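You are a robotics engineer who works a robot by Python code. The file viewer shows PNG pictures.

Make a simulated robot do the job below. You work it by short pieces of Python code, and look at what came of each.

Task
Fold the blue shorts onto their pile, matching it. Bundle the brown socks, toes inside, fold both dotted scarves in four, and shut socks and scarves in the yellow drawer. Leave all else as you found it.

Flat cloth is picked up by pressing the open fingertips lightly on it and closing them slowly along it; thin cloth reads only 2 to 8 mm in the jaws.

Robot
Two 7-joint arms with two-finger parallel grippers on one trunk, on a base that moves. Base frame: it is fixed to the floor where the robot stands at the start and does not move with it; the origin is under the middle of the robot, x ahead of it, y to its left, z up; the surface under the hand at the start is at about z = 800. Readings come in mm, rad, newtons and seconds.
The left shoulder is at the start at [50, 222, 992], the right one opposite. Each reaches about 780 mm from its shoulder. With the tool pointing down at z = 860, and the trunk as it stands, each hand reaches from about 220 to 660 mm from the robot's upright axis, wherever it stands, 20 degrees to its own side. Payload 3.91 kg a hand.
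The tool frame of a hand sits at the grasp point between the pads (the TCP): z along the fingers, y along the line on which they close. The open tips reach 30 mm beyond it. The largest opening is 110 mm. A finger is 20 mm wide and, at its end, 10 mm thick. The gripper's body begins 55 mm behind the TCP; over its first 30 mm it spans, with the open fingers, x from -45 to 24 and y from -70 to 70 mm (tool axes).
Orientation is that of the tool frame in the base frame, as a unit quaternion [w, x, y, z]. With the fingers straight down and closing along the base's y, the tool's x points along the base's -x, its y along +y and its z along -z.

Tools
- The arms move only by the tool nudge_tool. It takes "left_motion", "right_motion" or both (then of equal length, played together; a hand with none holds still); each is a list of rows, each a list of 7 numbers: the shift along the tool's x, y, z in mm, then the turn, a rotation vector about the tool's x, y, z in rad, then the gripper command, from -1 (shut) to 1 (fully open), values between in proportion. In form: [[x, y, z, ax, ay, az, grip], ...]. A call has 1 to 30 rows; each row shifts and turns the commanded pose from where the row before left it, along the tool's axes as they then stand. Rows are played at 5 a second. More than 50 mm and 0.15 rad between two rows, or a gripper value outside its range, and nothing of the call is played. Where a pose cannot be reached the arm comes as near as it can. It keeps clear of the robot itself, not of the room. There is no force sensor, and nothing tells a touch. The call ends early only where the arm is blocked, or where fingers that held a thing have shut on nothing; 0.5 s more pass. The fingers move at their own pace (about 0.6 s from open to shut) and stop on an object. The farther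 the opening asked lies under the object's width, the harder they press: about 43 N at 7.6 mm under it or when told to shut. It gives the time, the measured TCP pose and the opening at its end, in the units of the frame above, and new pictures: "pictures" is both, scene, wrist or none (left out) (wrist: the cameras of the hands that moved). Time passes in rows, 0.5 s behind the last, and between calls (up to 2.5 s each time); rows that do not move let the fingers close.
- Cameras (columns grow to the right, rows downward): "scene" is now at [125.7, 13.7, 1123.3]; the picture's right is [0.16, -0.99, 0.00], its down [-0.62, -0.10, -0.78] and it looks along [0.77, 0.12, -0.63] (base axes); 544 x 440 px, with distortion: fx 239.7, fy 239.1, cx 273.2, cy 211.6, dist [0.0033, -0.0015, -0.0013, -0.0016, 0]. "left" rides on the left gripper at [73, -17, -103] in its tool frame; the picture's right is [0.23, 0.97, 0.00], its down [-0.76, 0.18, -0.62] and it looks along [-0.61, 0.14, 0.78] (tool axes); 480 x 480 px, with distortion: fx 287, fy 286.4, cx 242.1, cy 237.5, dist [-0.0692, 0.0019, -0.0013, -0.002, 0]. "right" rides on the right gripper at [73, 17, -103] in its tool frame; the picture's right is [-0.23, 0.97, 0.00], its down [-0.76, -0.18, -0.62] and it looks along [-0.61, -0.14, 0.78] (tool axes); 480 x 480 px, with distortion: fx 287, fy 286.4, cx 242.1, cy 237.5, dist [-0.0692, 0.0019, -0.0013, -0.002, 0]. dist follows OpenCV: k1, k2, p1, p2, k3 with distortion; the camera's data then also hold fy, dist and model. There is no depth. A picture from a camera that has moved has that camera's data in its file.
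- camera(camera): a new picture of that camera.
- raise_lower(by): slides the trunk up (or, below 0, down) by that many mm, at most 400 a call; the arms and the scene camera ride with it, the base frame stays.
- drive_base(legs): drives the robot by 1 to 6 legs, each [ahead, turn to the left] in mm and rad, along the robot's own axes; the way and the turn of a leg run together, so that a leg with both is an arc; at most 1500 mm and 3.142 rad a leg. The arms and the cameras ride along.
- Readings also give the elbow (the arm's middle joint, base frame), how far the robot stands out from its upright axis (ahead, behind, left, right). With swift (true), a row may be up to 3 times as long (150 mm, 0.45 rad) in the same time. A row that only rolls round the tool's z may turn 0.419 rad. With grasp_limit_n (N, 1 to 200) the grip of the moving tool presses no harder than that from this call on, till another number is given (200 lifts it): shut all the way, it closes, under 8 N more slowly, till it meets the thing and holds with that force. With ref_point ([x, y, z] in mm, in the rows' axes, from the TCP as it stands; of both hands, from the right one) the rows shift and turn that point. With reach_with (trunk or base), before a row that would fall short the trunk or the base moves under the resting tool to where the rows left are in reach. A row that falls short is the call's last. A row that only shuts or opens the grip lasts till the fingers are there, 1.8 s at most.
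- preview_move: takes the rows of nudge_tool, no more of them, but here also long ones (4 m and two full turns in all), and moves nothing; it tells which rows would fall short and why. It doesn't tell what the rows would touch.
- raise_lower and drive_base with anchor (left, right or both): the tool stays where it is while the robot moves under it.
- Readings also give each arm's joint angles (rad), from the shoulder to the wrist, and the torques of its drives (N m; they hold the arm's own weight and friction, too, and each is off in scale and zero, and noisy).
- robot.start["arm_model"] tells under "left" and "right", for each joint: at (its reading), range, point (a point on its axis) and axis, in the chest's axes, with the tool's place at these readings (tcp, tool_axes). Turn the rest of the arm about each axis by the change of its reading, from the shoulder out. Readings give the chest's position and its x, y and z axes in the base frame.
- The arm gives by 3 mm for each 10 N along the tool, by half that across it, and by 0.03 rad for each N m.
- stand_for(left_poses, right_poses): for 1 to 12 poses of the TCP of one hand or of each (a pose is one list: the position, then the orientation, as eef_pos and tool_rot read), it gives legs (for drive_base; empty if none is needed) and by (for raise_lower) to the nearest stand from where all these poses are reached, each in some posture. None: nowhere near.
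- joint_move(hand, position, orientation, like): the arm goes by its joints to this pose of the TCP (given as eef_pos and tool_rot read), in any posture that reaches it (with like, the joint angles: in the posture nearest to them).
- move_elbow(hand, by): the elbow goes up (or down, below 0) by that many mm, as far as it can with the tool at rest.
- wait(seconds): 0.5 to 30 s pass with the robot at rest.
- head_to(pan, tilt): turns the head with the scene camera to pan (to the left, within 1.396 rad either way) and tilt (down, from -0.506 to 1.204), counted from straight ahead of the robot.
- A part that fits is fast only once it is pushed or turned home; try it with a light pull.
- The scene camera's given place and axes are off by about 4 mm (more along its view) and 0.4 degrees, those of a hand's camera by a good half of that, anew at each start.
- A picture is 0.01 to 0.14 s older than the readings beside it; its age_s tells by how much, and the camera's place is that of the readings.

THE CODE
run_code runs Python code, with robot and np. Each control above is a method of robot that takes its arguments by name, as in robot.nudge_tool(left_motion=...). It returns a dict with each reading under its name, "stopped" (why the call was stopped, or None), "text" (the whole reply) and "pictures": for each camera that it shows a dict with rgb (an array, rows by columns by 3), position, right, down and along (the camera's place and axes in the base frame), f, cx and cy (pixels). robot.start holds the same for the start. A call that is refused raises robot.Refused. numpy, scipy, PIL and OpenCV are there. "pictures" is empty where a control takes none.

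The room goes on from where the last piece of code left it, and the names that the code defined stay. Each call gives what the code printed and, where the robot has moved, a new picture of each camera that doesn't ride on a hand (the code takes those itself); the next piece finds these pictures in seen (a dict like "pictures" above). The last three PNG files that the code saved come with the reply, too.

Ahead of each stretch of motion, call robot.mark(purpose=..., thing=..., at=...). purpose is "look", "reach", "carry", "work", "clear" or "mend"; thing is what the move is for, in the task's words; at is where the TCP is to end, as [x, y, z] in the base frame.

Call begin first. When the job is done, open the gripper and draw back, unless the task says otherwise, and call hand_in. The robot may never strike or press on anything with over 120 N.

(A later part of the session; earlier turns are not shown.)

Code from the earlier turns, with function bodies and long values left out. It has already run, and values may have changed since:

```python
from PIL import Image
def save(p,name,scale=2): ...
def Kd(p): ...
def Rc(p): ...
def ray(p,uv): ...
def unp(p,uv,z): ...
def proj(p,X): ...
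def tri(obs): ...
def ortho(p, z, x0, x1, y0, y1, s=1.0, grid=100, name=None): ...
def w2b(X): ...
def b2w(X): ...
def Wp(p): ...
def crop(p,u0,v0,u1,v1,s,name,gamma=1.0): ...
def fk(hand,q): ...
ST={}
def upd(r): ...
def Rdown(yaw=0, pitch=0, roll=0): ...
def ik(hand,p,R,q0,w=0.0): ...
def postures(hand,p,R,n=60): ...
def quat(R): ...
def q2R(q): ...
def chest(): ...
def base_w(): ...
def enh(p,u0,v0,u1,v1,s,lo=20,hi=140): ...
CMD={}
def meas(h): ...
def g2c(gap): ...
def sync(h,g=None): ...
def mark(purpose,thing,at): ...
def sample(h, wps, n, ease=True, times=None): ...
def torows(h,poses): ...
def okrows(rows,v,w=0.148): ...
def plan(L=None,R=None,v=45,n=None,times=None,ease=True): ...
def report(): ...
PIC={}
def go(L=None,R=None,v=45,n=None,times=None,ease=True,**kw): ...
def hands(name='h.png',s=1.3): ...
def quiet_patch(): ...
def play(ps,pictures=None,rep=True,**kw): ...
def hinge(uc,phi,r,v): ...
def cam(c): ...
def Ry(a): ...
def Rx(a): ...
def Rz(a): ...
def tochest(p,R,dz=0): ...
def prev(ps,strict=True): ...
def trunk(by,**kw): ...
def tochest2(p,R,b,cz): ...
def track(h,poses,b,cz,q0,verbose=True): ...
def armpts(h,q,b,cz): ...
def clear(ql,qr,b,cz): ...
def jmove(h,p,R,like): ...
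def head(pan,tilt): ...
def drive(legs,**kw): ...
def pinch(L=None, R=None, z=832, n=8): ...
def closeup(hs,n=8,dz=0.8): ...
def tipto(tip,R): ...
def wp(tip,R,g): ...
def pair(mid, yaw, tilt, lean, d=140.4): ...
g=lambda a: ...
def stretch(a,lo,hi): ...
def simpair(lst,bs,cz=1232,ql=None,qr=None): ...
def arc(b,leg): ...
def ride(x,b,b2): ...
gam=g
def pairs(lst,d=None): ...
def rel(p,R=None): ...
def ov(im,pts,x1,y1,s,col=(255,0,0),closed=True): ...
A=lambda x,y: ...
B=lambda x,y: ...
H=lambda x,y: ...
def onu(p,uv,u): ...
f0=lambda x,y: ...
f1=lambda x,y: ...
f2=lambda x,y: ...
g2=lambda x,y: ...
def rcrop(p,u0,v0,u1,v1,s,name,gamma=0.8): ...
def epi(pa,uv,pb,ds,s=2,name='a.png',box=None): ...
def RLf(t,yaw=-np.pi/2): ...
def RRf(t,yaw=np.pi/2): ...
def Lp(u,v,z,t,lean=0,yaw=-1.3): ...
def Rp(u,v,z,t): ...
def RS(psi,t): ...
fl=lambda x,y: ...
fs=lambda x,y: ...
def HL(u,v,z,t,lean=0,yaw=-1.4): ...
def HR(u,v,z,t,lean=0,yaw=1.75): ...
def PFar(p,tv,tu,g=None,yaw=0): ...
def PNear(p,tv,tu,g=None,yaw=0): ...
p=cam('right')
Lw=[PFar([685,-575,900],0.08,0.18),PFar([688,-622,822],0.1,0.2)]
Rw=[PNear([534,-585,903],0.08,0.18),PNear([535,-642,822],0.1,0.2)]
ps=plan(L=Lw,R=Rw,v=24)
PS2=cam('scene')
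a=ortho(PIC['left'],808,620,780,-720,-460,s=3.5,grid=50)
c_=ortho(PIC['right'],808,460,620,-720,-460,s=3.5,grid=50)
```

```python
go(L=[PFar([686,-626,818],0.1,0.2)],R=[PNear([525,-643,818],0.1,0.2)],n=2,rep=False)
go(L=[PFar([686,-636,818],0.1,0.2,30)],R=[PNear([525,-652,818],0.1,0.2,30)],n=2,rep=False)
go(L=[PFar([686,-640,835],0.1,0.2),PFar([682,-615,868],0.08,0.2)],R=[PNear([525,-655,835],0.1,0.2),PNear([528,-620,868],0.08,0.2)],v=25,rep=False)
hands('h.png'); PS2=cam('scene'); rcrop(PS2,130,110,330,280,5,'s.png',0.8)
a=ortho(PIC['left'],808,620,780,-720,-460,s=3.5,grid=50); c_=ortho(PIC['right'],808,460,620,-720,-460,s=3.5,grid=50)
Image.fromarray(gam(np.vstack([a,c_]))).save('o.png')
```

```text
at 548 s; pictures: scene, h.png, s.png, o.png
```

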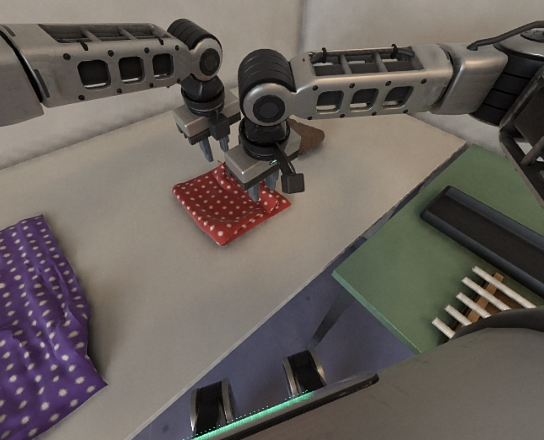

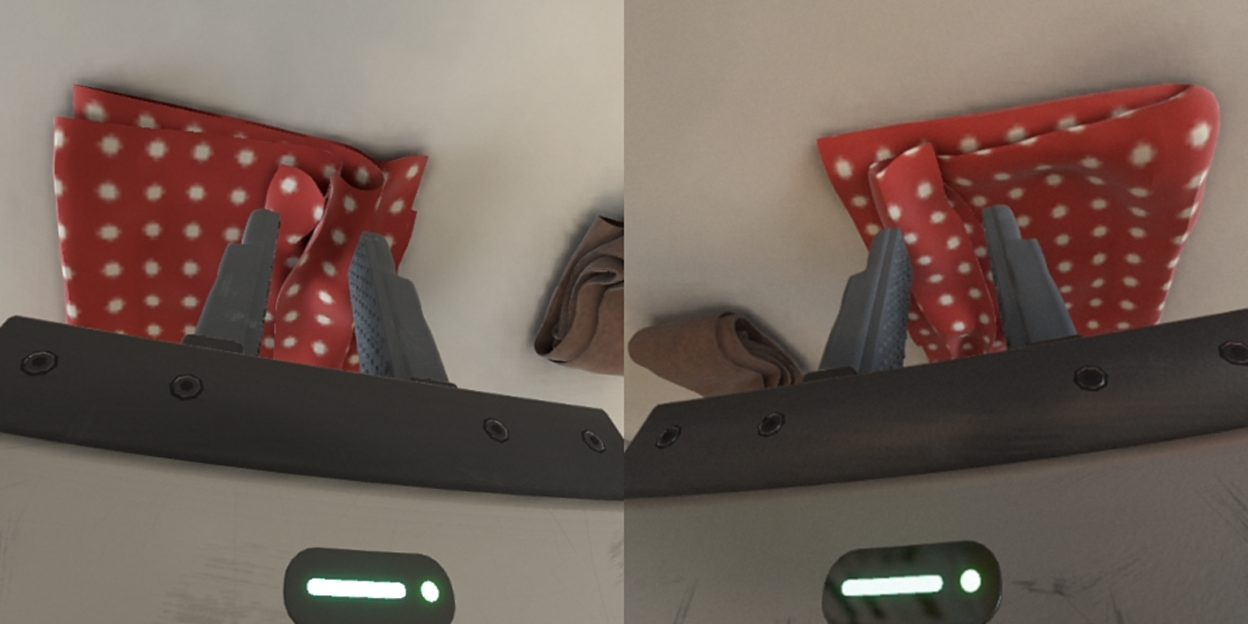

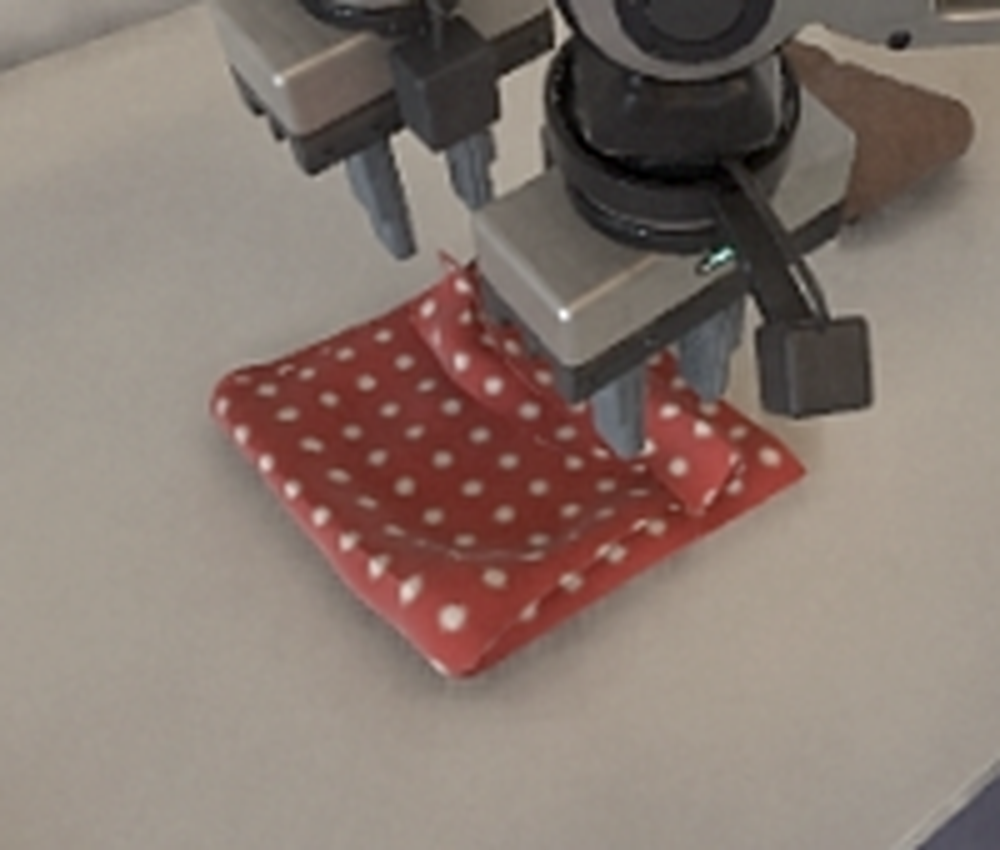

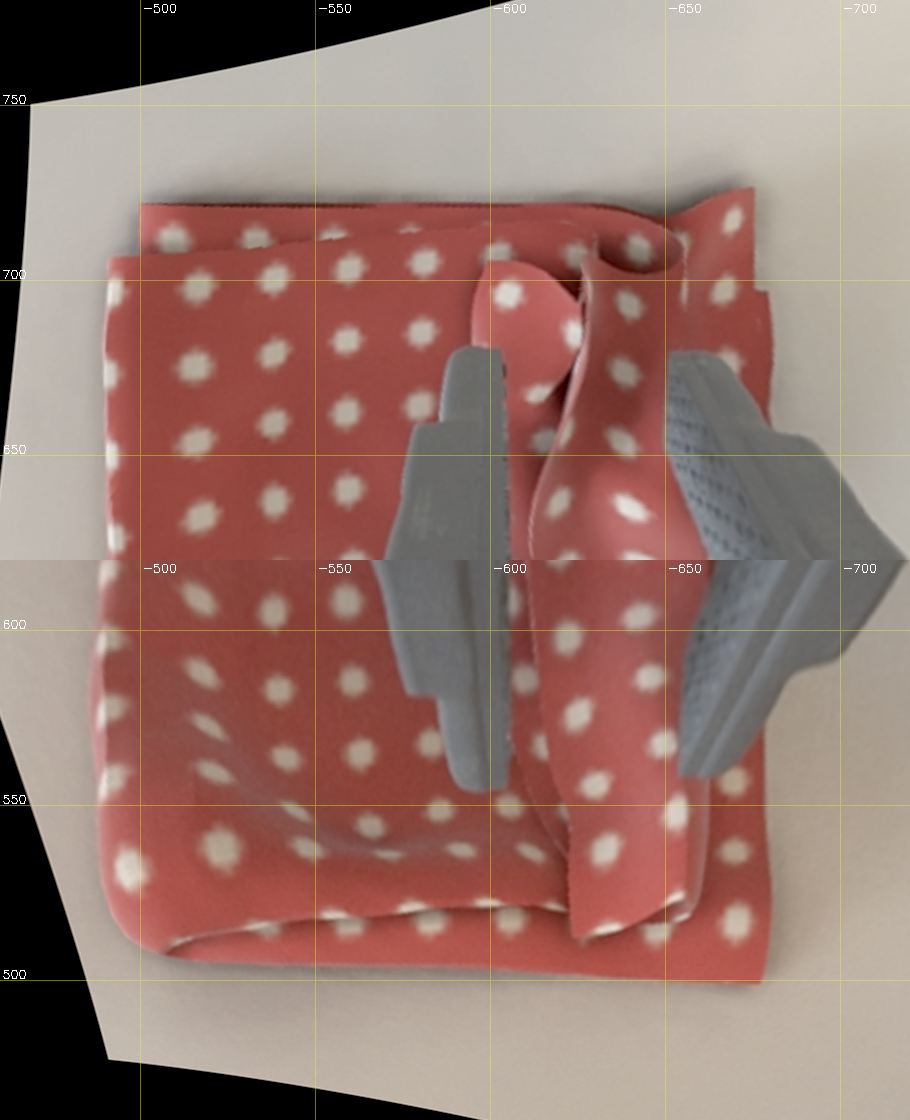

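```python
mark('work','dotted scarf (red)',[618,-700,845])
Lw=[PFar([684,-570,845],0.2,0.2,4),PFar([684,-572,811.5],0.3,0.22,0),PFar([684,-660,811.5],0.33,0.28),PFar([684,-700,812],0.38,0.32),PFar([680,-705,850],0.38,0.32),PFar([672,-640,890],0.2,0.25,20)]
Rw=[PNear([545,-575,845],0.2,0.2,4),PNear([545,-577,812.5],0.3,0.22,0),PNear([545,-665,812.5],0.33,0.28),PNear([545,-705,812.5],0.38,0.32),PNear([540,-710,850],0.38,0.32),PNear([528,-650,890],0.2,0.25,20)]
ps=plan(L=Lw,R=Rw,v=26,times=[55,100,200,245,285,355]); prev(ps); play(ps)
hands('h.png'); PS2=cam('scene'); rcrop(PS2,130,110,330,280,5,'s.png',0.8)
a=ortho(PIC['left'],808,620,780,-740,-460,s=3.5,grid=50); c_=ortho(PIC['right'],808,460,620,-740,-460,s=3.5,grid=50)
Image.fromarray(gam(np.vstack([a,c_]))).save('o.png')
```

```text
18 rows: every row is in reach
left [ 664.6 -633.6  919.4] err [0.  0.6 0.9] rot err 0.003 gap 21.0 q [ 1.7  -0.01 -1.78  1.09  1.54 -1.22 -1.59] elb [ 570. -314. 1134.]
right [ 520.4 -644.8  918.4] err [-0.1 -0.6 -0.1] rot err 0.003 gap 21.0 q [ 1.64  0.65 -1.66  2.04  1.28 -1.53  0.97] elb [ 297. -837. 1117.]
base [ 172.65 -365.06   -0.4 ] chest z 1101.0 t 552.3
at 552 s; pictures: scene, h.png, s.png, o.png
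```

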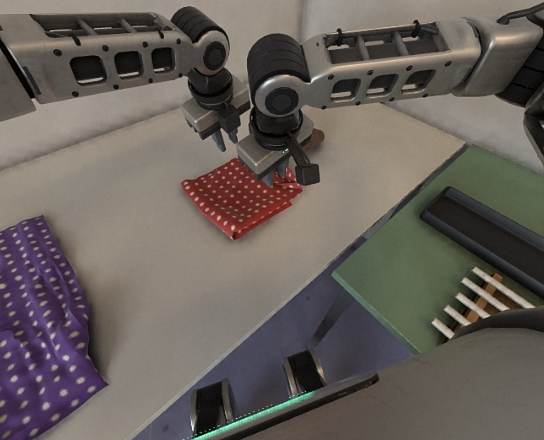

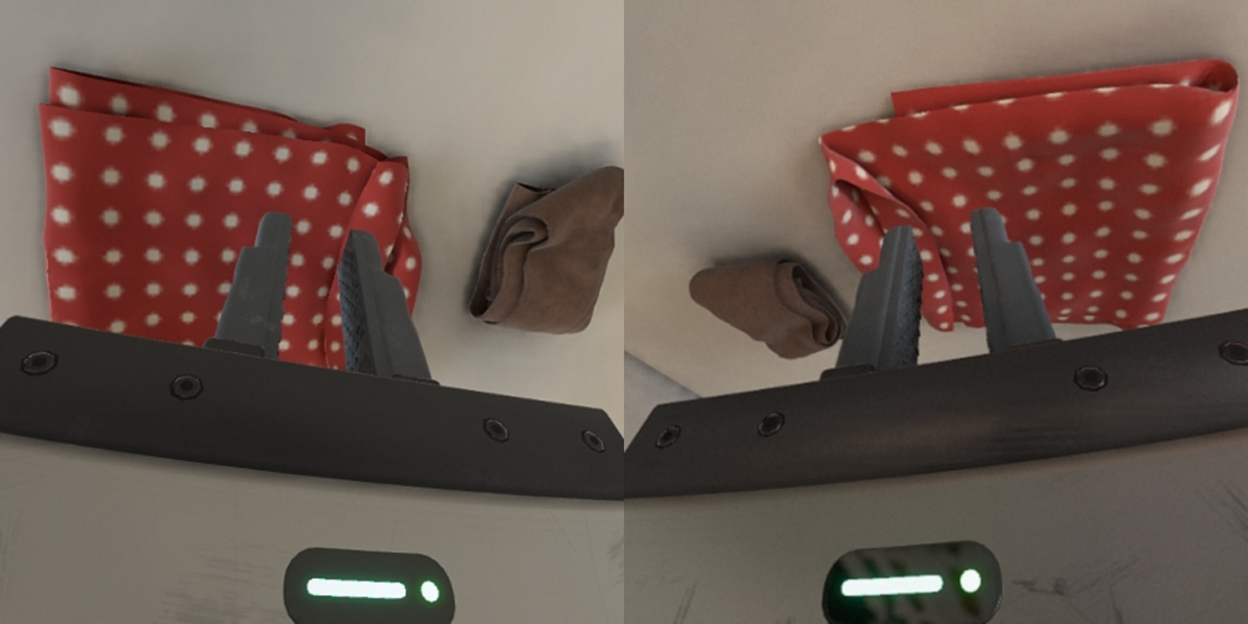

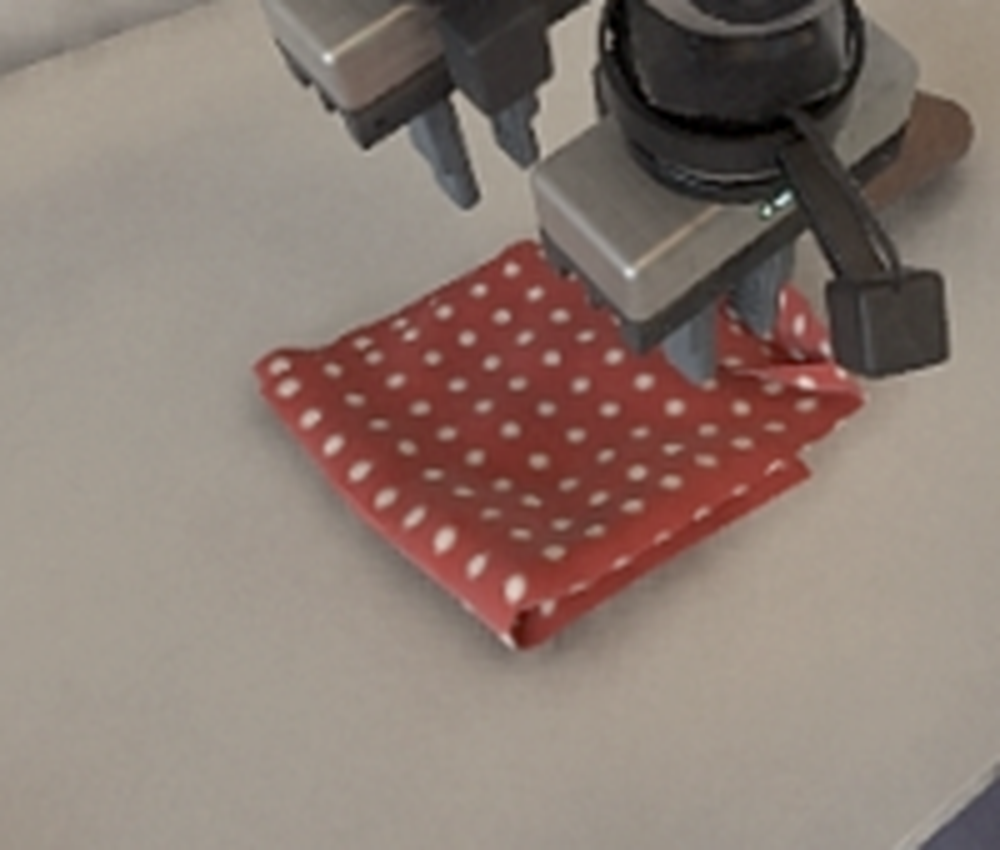

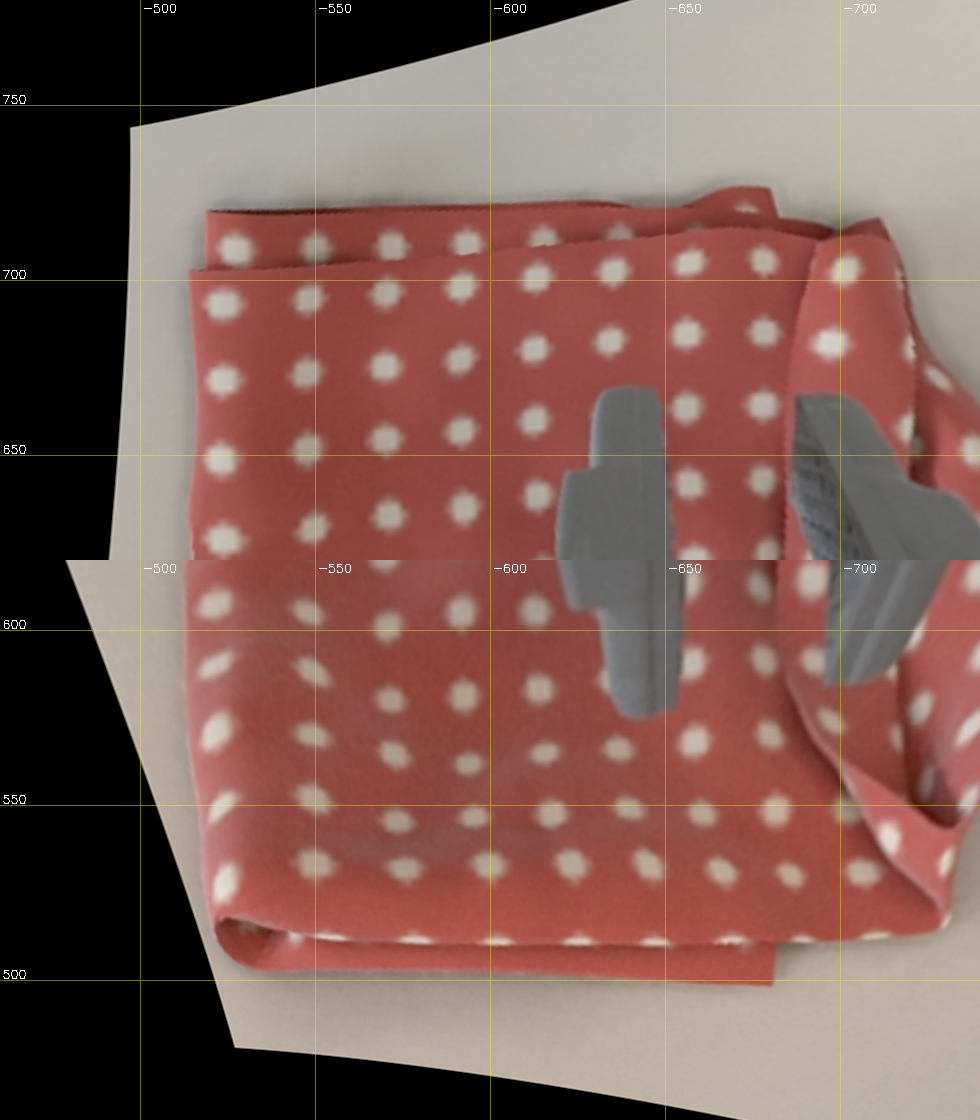

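```python
mark('mend','dotted scarf (red)',[700,-705,850])
Lw=[PFar([690,-440,900],0.0,0.05,44)]; Rw=[PNear([690,-715,880],0.0,0.25,44)]
ps=plan(L=Lw,R=Rw,v=35); prev(ps); play(ps)
p=cam('right'); crop(p,0,0,480,300,2,'a.png',0.7); PRc=p; PS2=cam('scene'); rcrop(PS2,160,120,330,260,6,'s.png',0.8)
Image.fromarray(gam(ortho(p,808,560,780,-800,-560,s=4,grid=50))).save('o.png')
```

```text
8 rows: every row is in reach
left [ 688.2 -439.3  929.6] err [-0.3  0.7 -0.4] rot err 0.005 gap 43.0 q [ 1.79  0.51 -1.83  1.5   1.73 -1.43 -1.78] elb [ 599. -163. 1153.]
right [ 682.6 -715.   907.9] err [ 0.  -0.  -1.2] rot err 0.008 gap 43.0 q [ 1.57  0.39 -1.58  1.1   1.5  -1.32  0.32] elb [ 357. -785. 1097.]
base [ 172.65 -365.06   -0.4 ] chest z 1098.3 t 554.4
at 554 s; pictures: scene, a.png, s.png, o.png
```

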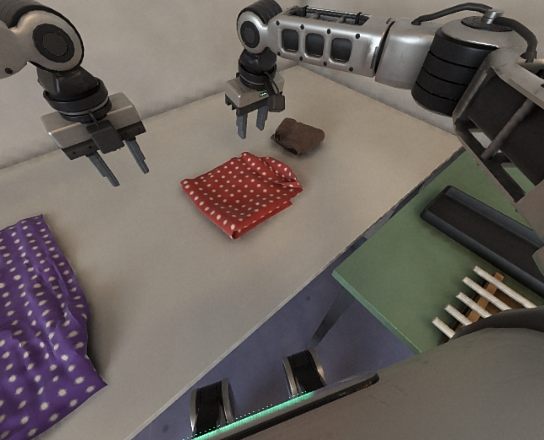

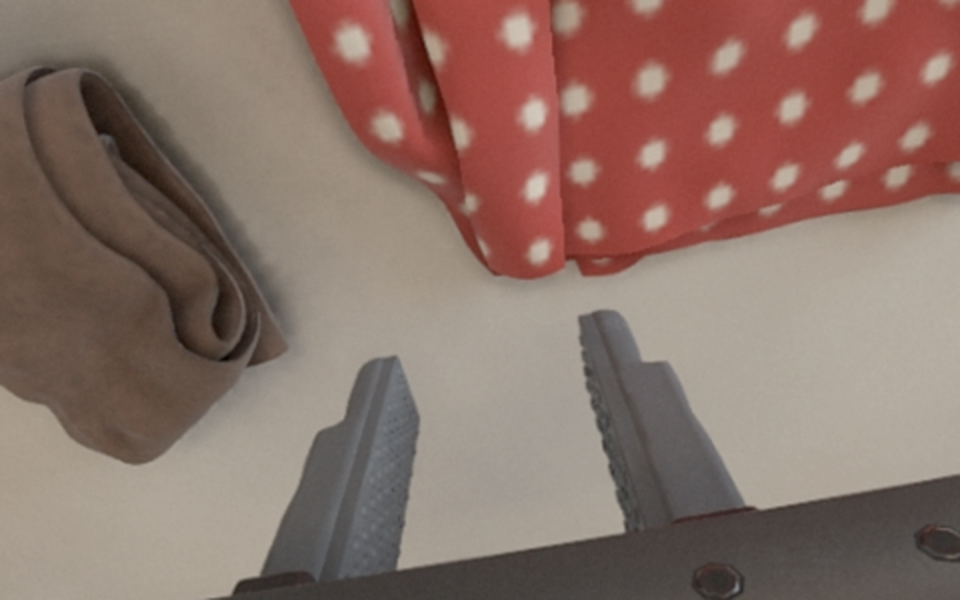

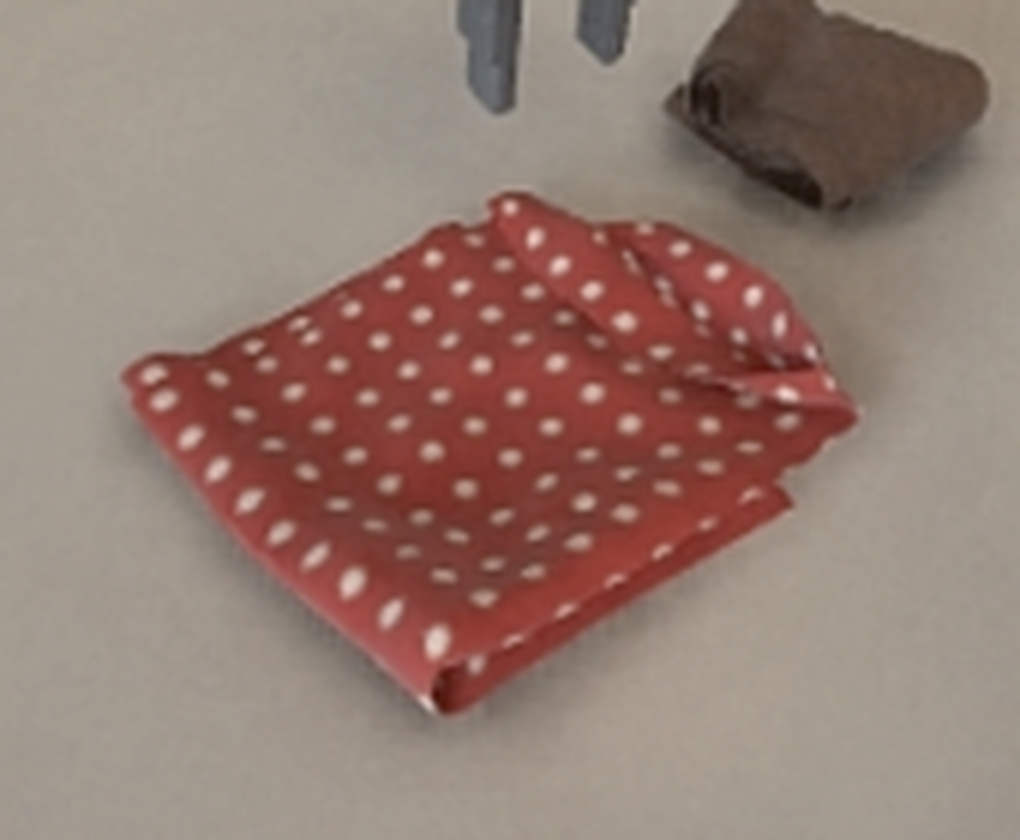

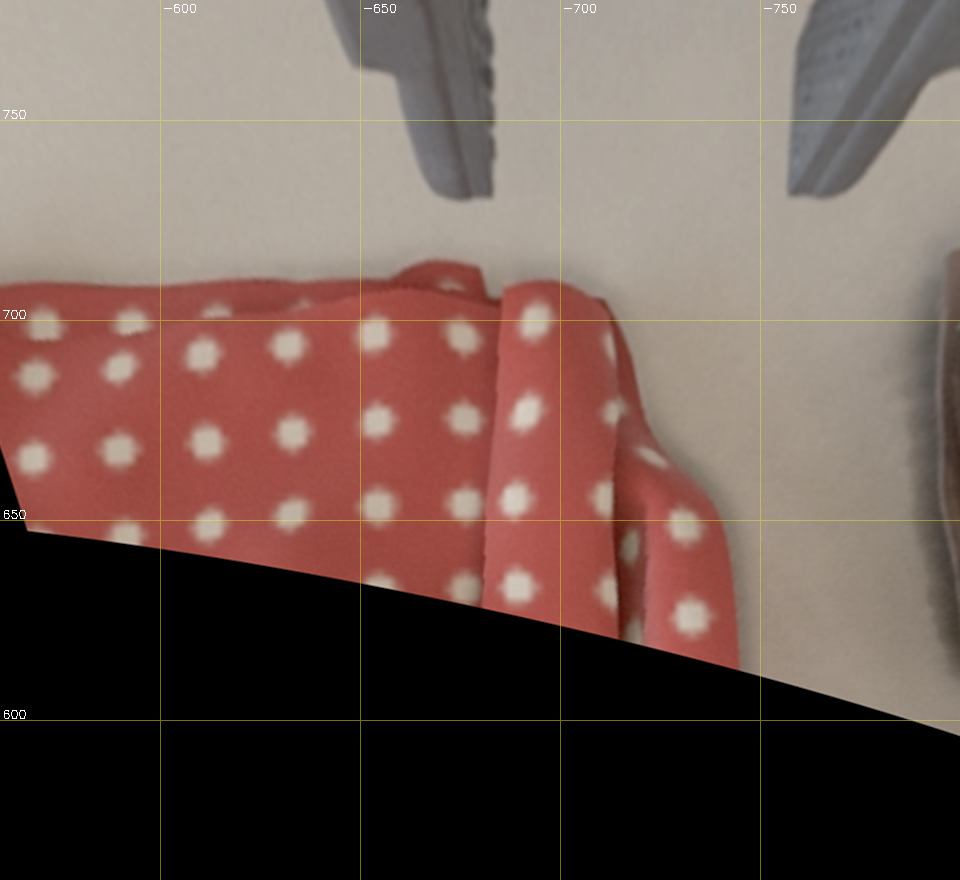

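```python
go(R=[PNear([648,-714,845],0,0.12,72),PNear([645,-714,808.5],0,0.1,72)],v=25,rep=False)
p=cam('right'); crop(p,0,0,480,300,2,'a.png',0.7)
go(R=[PNear([645,-712,808.5],0,0.1,0)],n=6,ease=False,rep=False); print(ST['right_finger_gap'])
go(R=[PNear([643,-690,850],0,0.1),PNear([640,-625,885],0,0.08)],v=25)
p=cam('right'); crop(p,0,0,480,300,2,'b.png',0.7); PS2=cam('scene'); rcrop(PS2,140,120,330,270,6,'s.png',0.8)
```

```text
3.5
left [ 688.3 -439.3  929.6] err [-0.2  0.7 -0.4] rot err 0.005 gap 43.0 q [ 1.79  0.51 -1.83  1.5   1.73 -1.43 -1.78] elb [ 599. -164. 1153.]
right [ 637.6 -625.5  913.9] err [ 0.  -0.5 -1. ] rot err 0.004 gap 3.1 q [ 1.58  0.31 -1.58  1.29  1.54 -1.51  0.58] elb [ 372. -768. 1102.]
base [ 172.65 -365.06   -0.4 ] chest z 1098.6 t 565.6
at 566 s; pictures: scene, a.png, b.png, s.png
```

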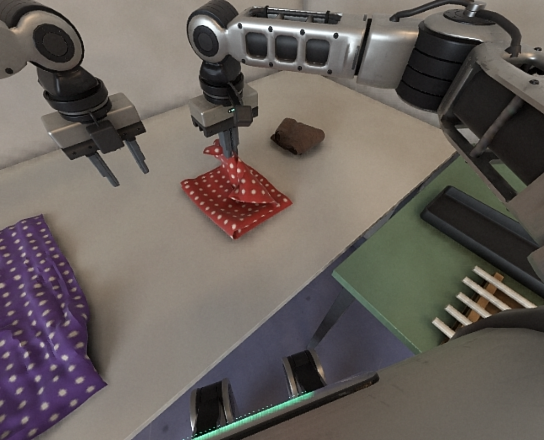

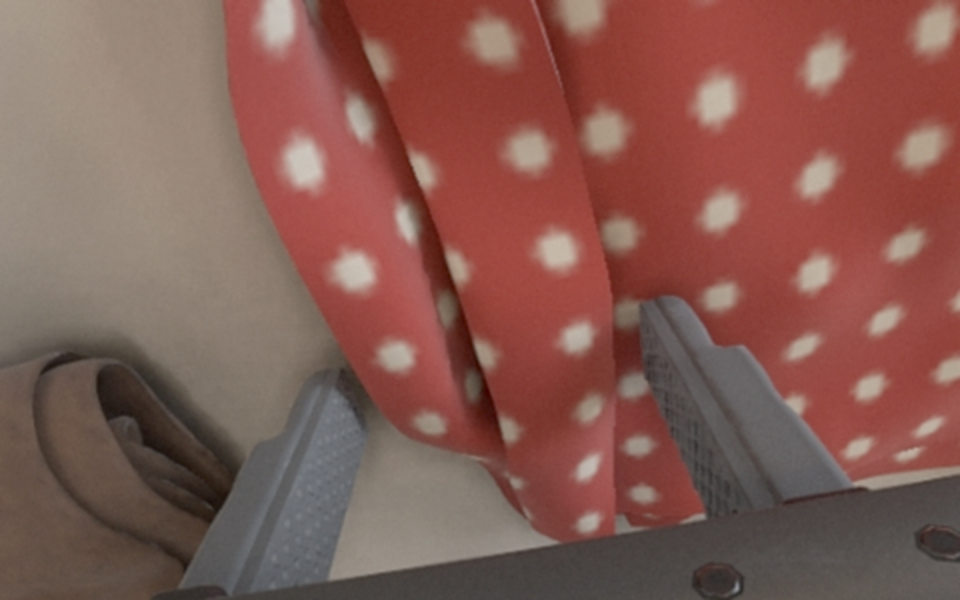

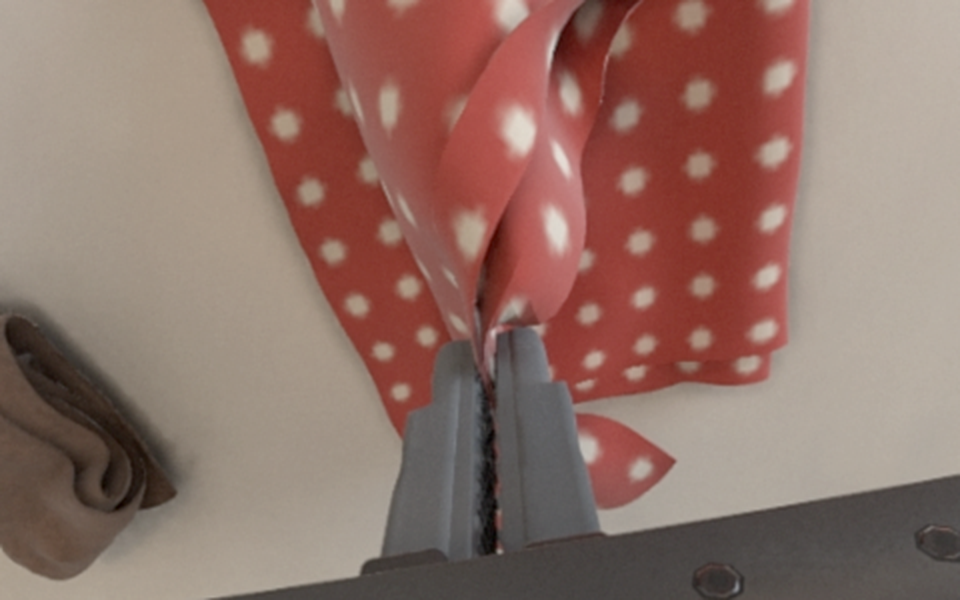

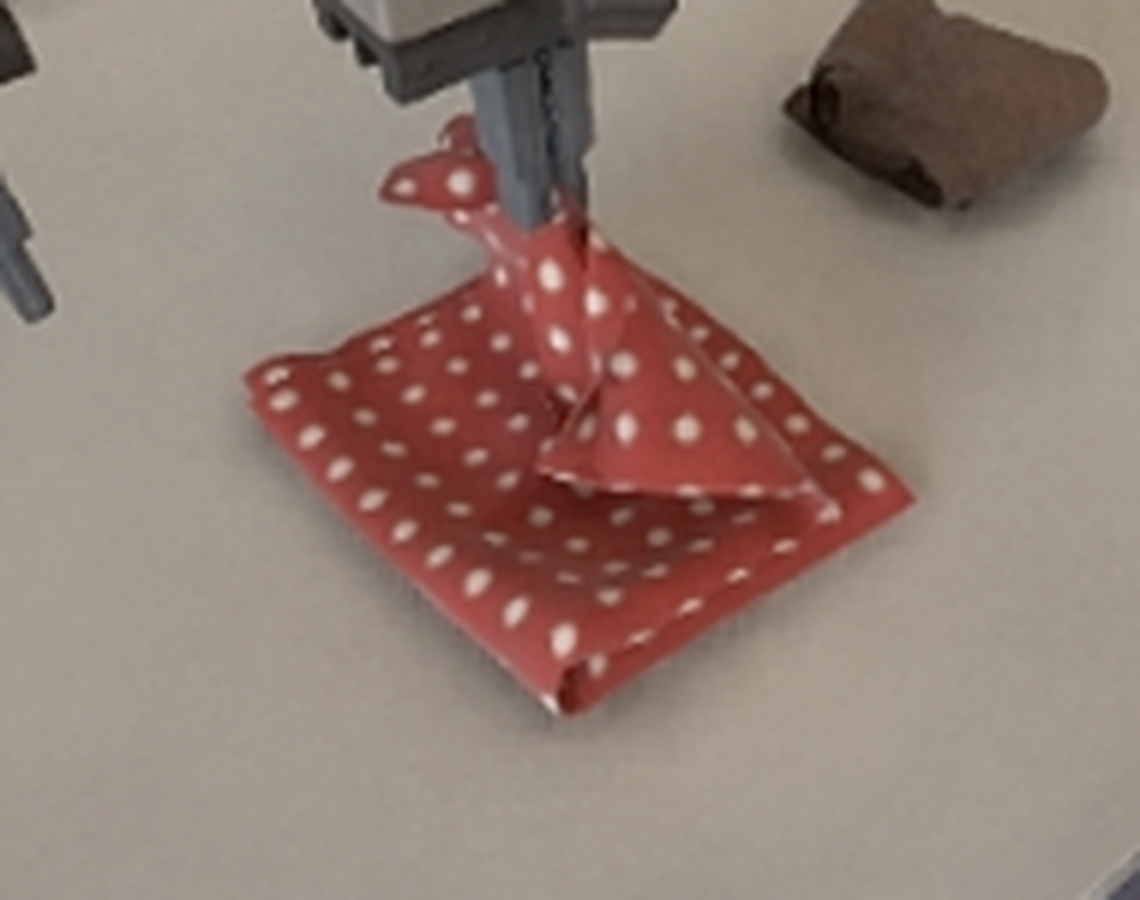

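```python
import inspect
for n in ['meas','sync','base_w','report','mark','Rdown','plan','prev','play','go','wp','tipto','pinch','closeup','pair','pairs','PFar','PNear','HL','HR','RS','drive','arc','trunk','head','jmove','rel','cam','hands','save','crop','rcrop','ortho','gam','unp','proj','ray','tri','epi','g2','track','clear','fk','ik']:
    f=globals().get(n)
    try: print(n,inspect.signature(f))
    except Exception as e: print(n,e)
report()
p=cam('scene')
save(p,'s') if False else None
print(type(p), p.keys() if hasattr(p,'keys') else None)
```

```text
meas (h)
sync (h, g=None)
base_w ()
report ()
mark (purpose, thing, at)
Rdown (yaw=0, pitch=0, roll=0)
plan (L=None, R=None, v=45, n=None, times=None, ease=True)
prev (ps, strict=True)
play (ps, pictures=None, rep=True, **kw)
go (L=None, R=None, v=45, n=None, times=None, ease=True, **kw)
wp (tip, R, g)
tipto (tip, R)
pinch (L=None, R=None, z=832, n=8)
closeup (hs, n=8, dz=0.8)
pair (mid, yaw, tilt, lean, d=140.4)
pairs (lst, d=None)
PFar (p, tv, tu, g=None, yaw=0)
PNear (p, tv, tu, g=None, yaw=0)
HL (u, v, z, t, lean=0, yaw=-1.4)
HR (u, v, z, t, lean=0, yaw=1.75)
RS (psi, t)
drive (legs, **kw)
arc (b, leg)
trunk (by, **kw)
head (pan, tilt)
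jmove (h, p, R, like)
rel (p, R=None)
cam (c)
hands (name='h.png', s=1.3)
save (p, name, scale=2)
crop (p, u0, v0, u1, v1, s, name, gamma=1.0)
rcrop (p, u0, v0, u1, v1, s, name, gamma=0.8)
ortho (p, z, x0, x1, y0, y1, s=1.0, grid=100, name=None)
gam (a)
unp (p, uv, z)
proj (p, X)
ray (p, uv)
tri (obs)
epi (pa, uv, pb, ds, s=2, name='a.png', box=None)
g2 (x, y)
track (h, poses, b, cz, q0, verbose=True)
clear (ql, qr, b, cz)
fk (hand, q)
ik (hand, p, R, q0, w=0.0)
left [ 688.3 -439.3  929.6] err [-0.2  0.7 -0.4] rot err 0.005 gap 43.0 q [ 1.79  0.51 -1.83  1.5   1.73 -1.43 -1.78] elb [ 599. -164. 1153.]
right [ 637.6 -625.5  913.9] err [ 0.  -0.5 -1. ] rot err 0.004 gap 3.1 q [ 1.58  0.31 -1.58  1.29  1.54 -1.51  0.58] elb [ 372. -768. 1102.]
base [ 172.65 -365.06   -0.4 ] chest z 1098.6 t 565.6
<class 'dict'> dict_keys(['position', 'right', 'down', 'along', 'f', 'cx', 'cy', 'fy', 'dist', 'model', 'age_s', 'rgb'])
at 567 s; pictures: none, as the robot has not moved
```

```python
save(p,'s.png',2)
o=ortho(p,802,380,900,-960,-360,1.6,50,'o.png')
hands('h.png')
```

```text
at 567 s; pictures: s.png, o.png, h.png
```

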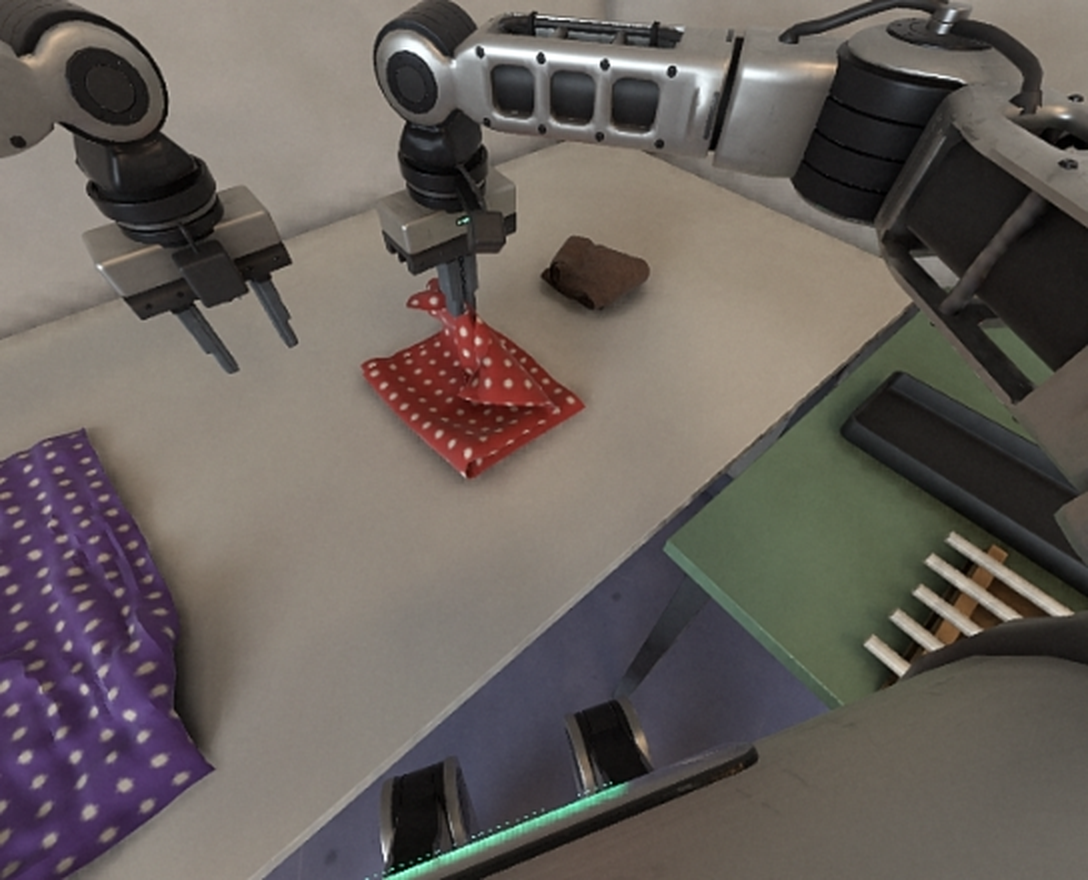

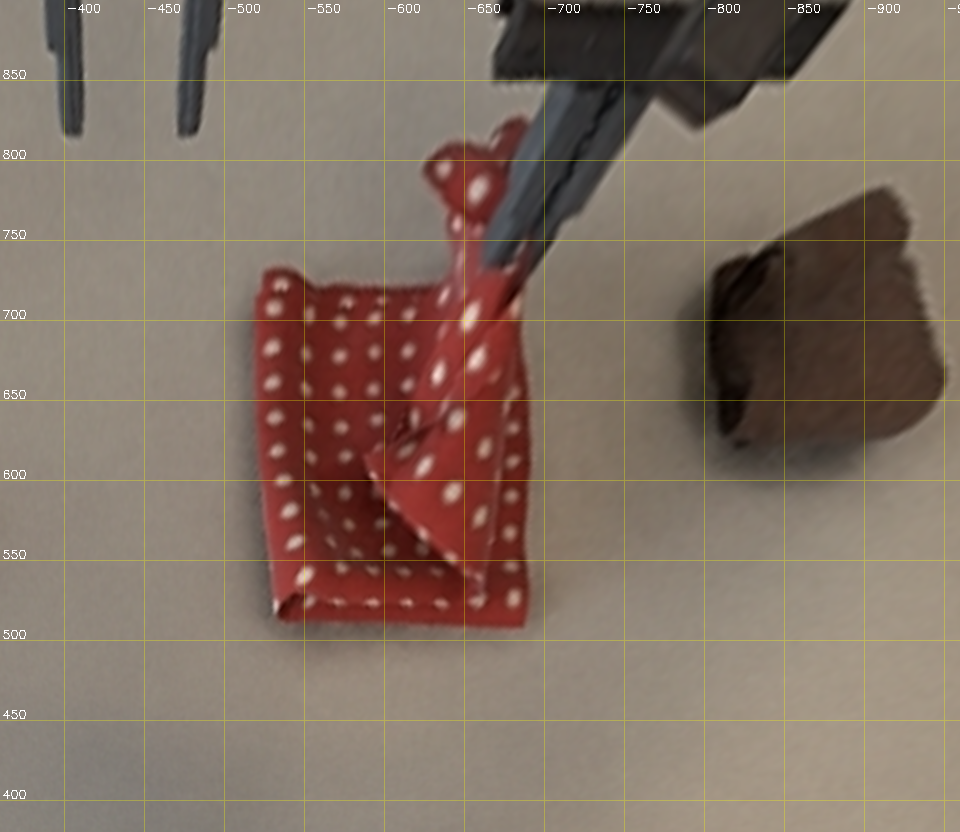

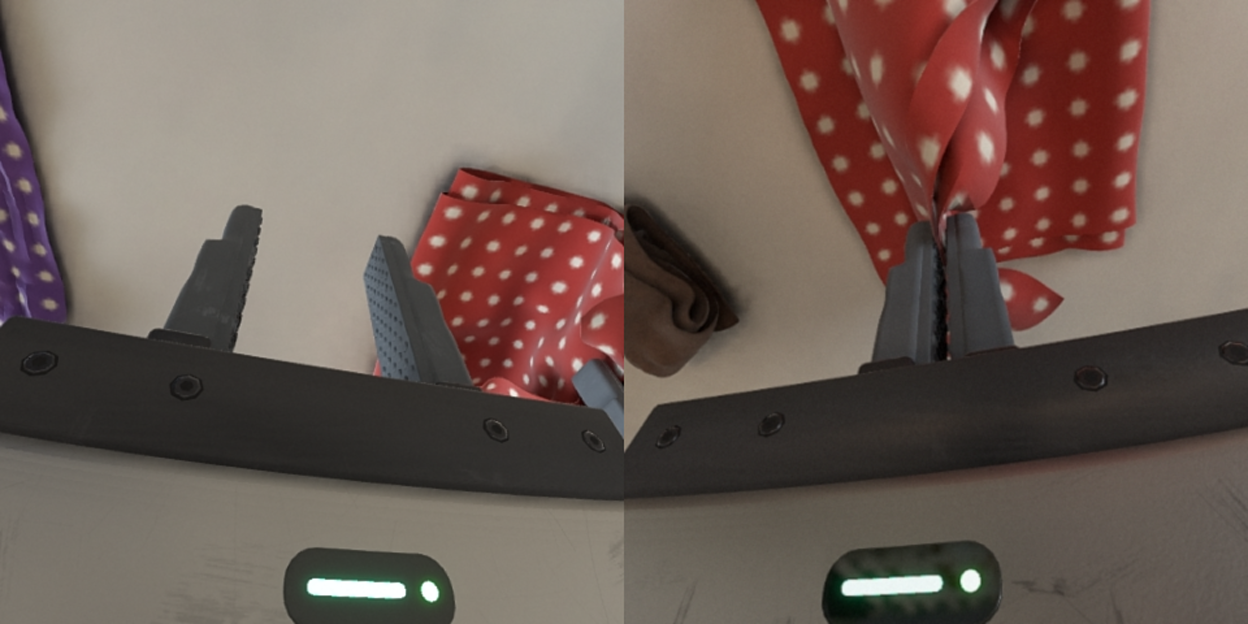

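```python
pr=cam('right'); pl=cam('left')
crop(p,165,120,305,250,7,'a.png',0.7)
crop(pr,80,0,440,300,3,'b.png',0.7)
crop(pl,260,100,480,330,4,'c.png',0.7)
```

```text
at 567 s; pictures: a.png, b.png, c.png
```

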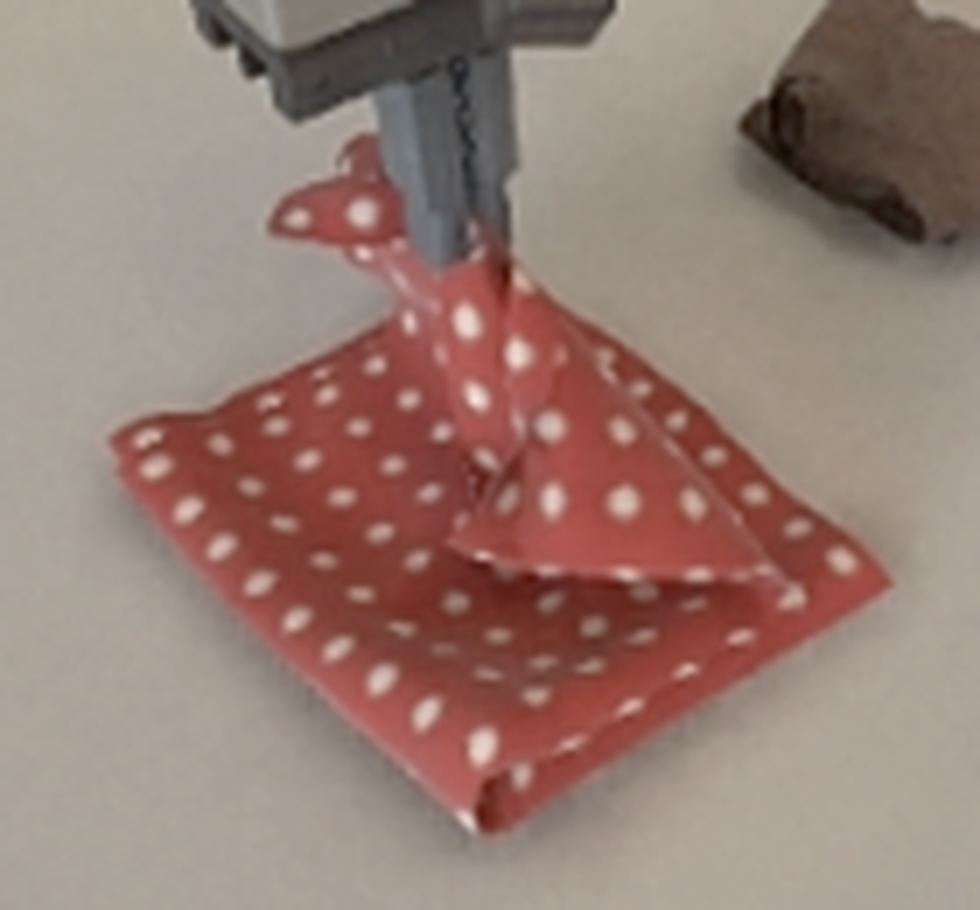

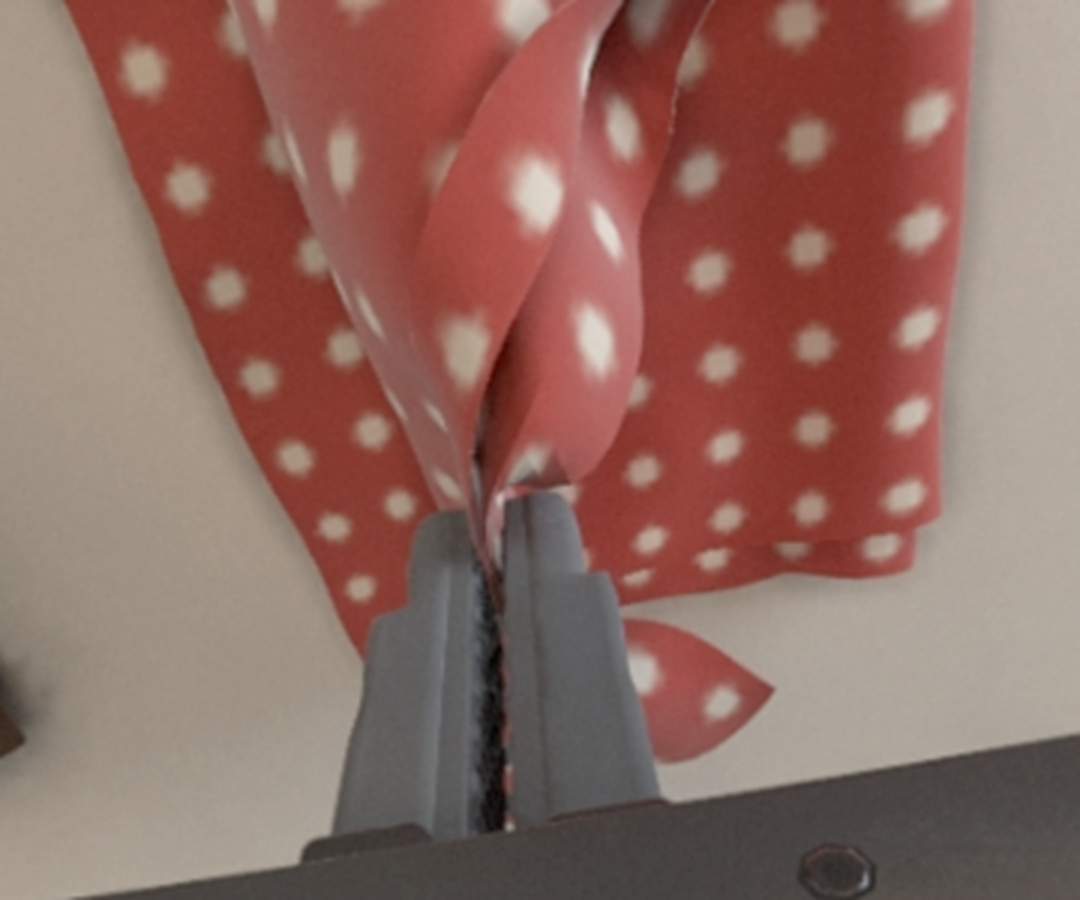

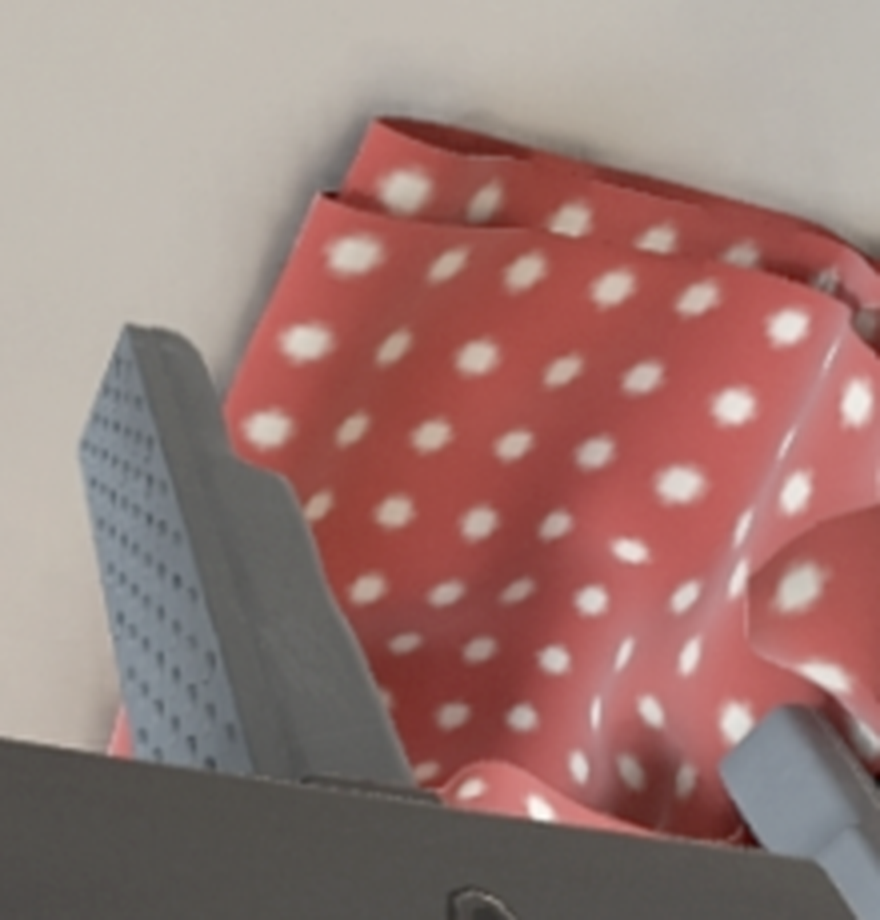

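```python
print(PNear([640,-625,885],0,0.08)); print(PNear([640,-625,885],-0.35,0.08)[1][:,2])
ps=plan(R=[PNear([642,-680,872],-0.15,0.08),PNear([645,-722,828],-0.35,0.08)],n=9)
print(prev(ps))
print(HL(610,-570,830,0.1))
```

```text
(array([ 637.6, -625. ,  914.9]), array([[-1.  ,  0.  ,  0.08],
       [ 0.  ,  1.  ,  0.  ],
       [-0.08,  0.  , -1.  ]]), None)
[ 0.08  0.34 -0.94]
9 rows: every row is in reach
True
(array([ 607.  , -570.  ,  859.85]), array([[-0.17,  0.98,  0.1 ],
       [ 0.99,  0.17,  0.  ],
       [-0.02,  0.1 , -1.  ]]), None)
at 567 s; pictures: scene
```

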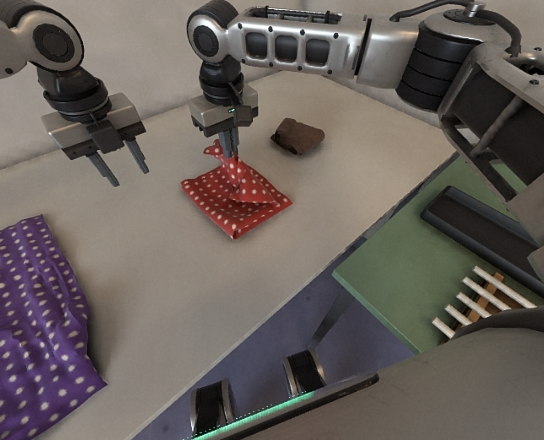

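```python
mark('mend','red dotted scarf',[645,-730,856])
play(ps)
p=cam('scene'); pr=cam('right')
crop(p,165,110,325,250,6,'a.png',0.7)
o=ortho(p,803,450,800,-830,-450,2.4,50,'o.png')
hands('h.png')
```

```text
left [ 688.2 -439.2  929.6] err [-0.3  0.8 -0.4] rot err 0.005 gap 43.0 q [ 1.79  0.51 -1.83  1.5   1.73 -1.43 -1.78] elb [ 599. -164. 1153.]
right [ 642.4 -732.5  855.4] err [-0.2 -0.2 -0.7] rot err 0.009 gap 3.1 q [ 1.4   0.45 -1.45  0.92  1.76 -1.42  0.04] elb [ 341. -797. 1053.]
base [ 172.65 -365.06   -0.4 ] chest z 1098.8 t 568.9
at 569 s; pictures: scene, a.png, o.png, h.png
```

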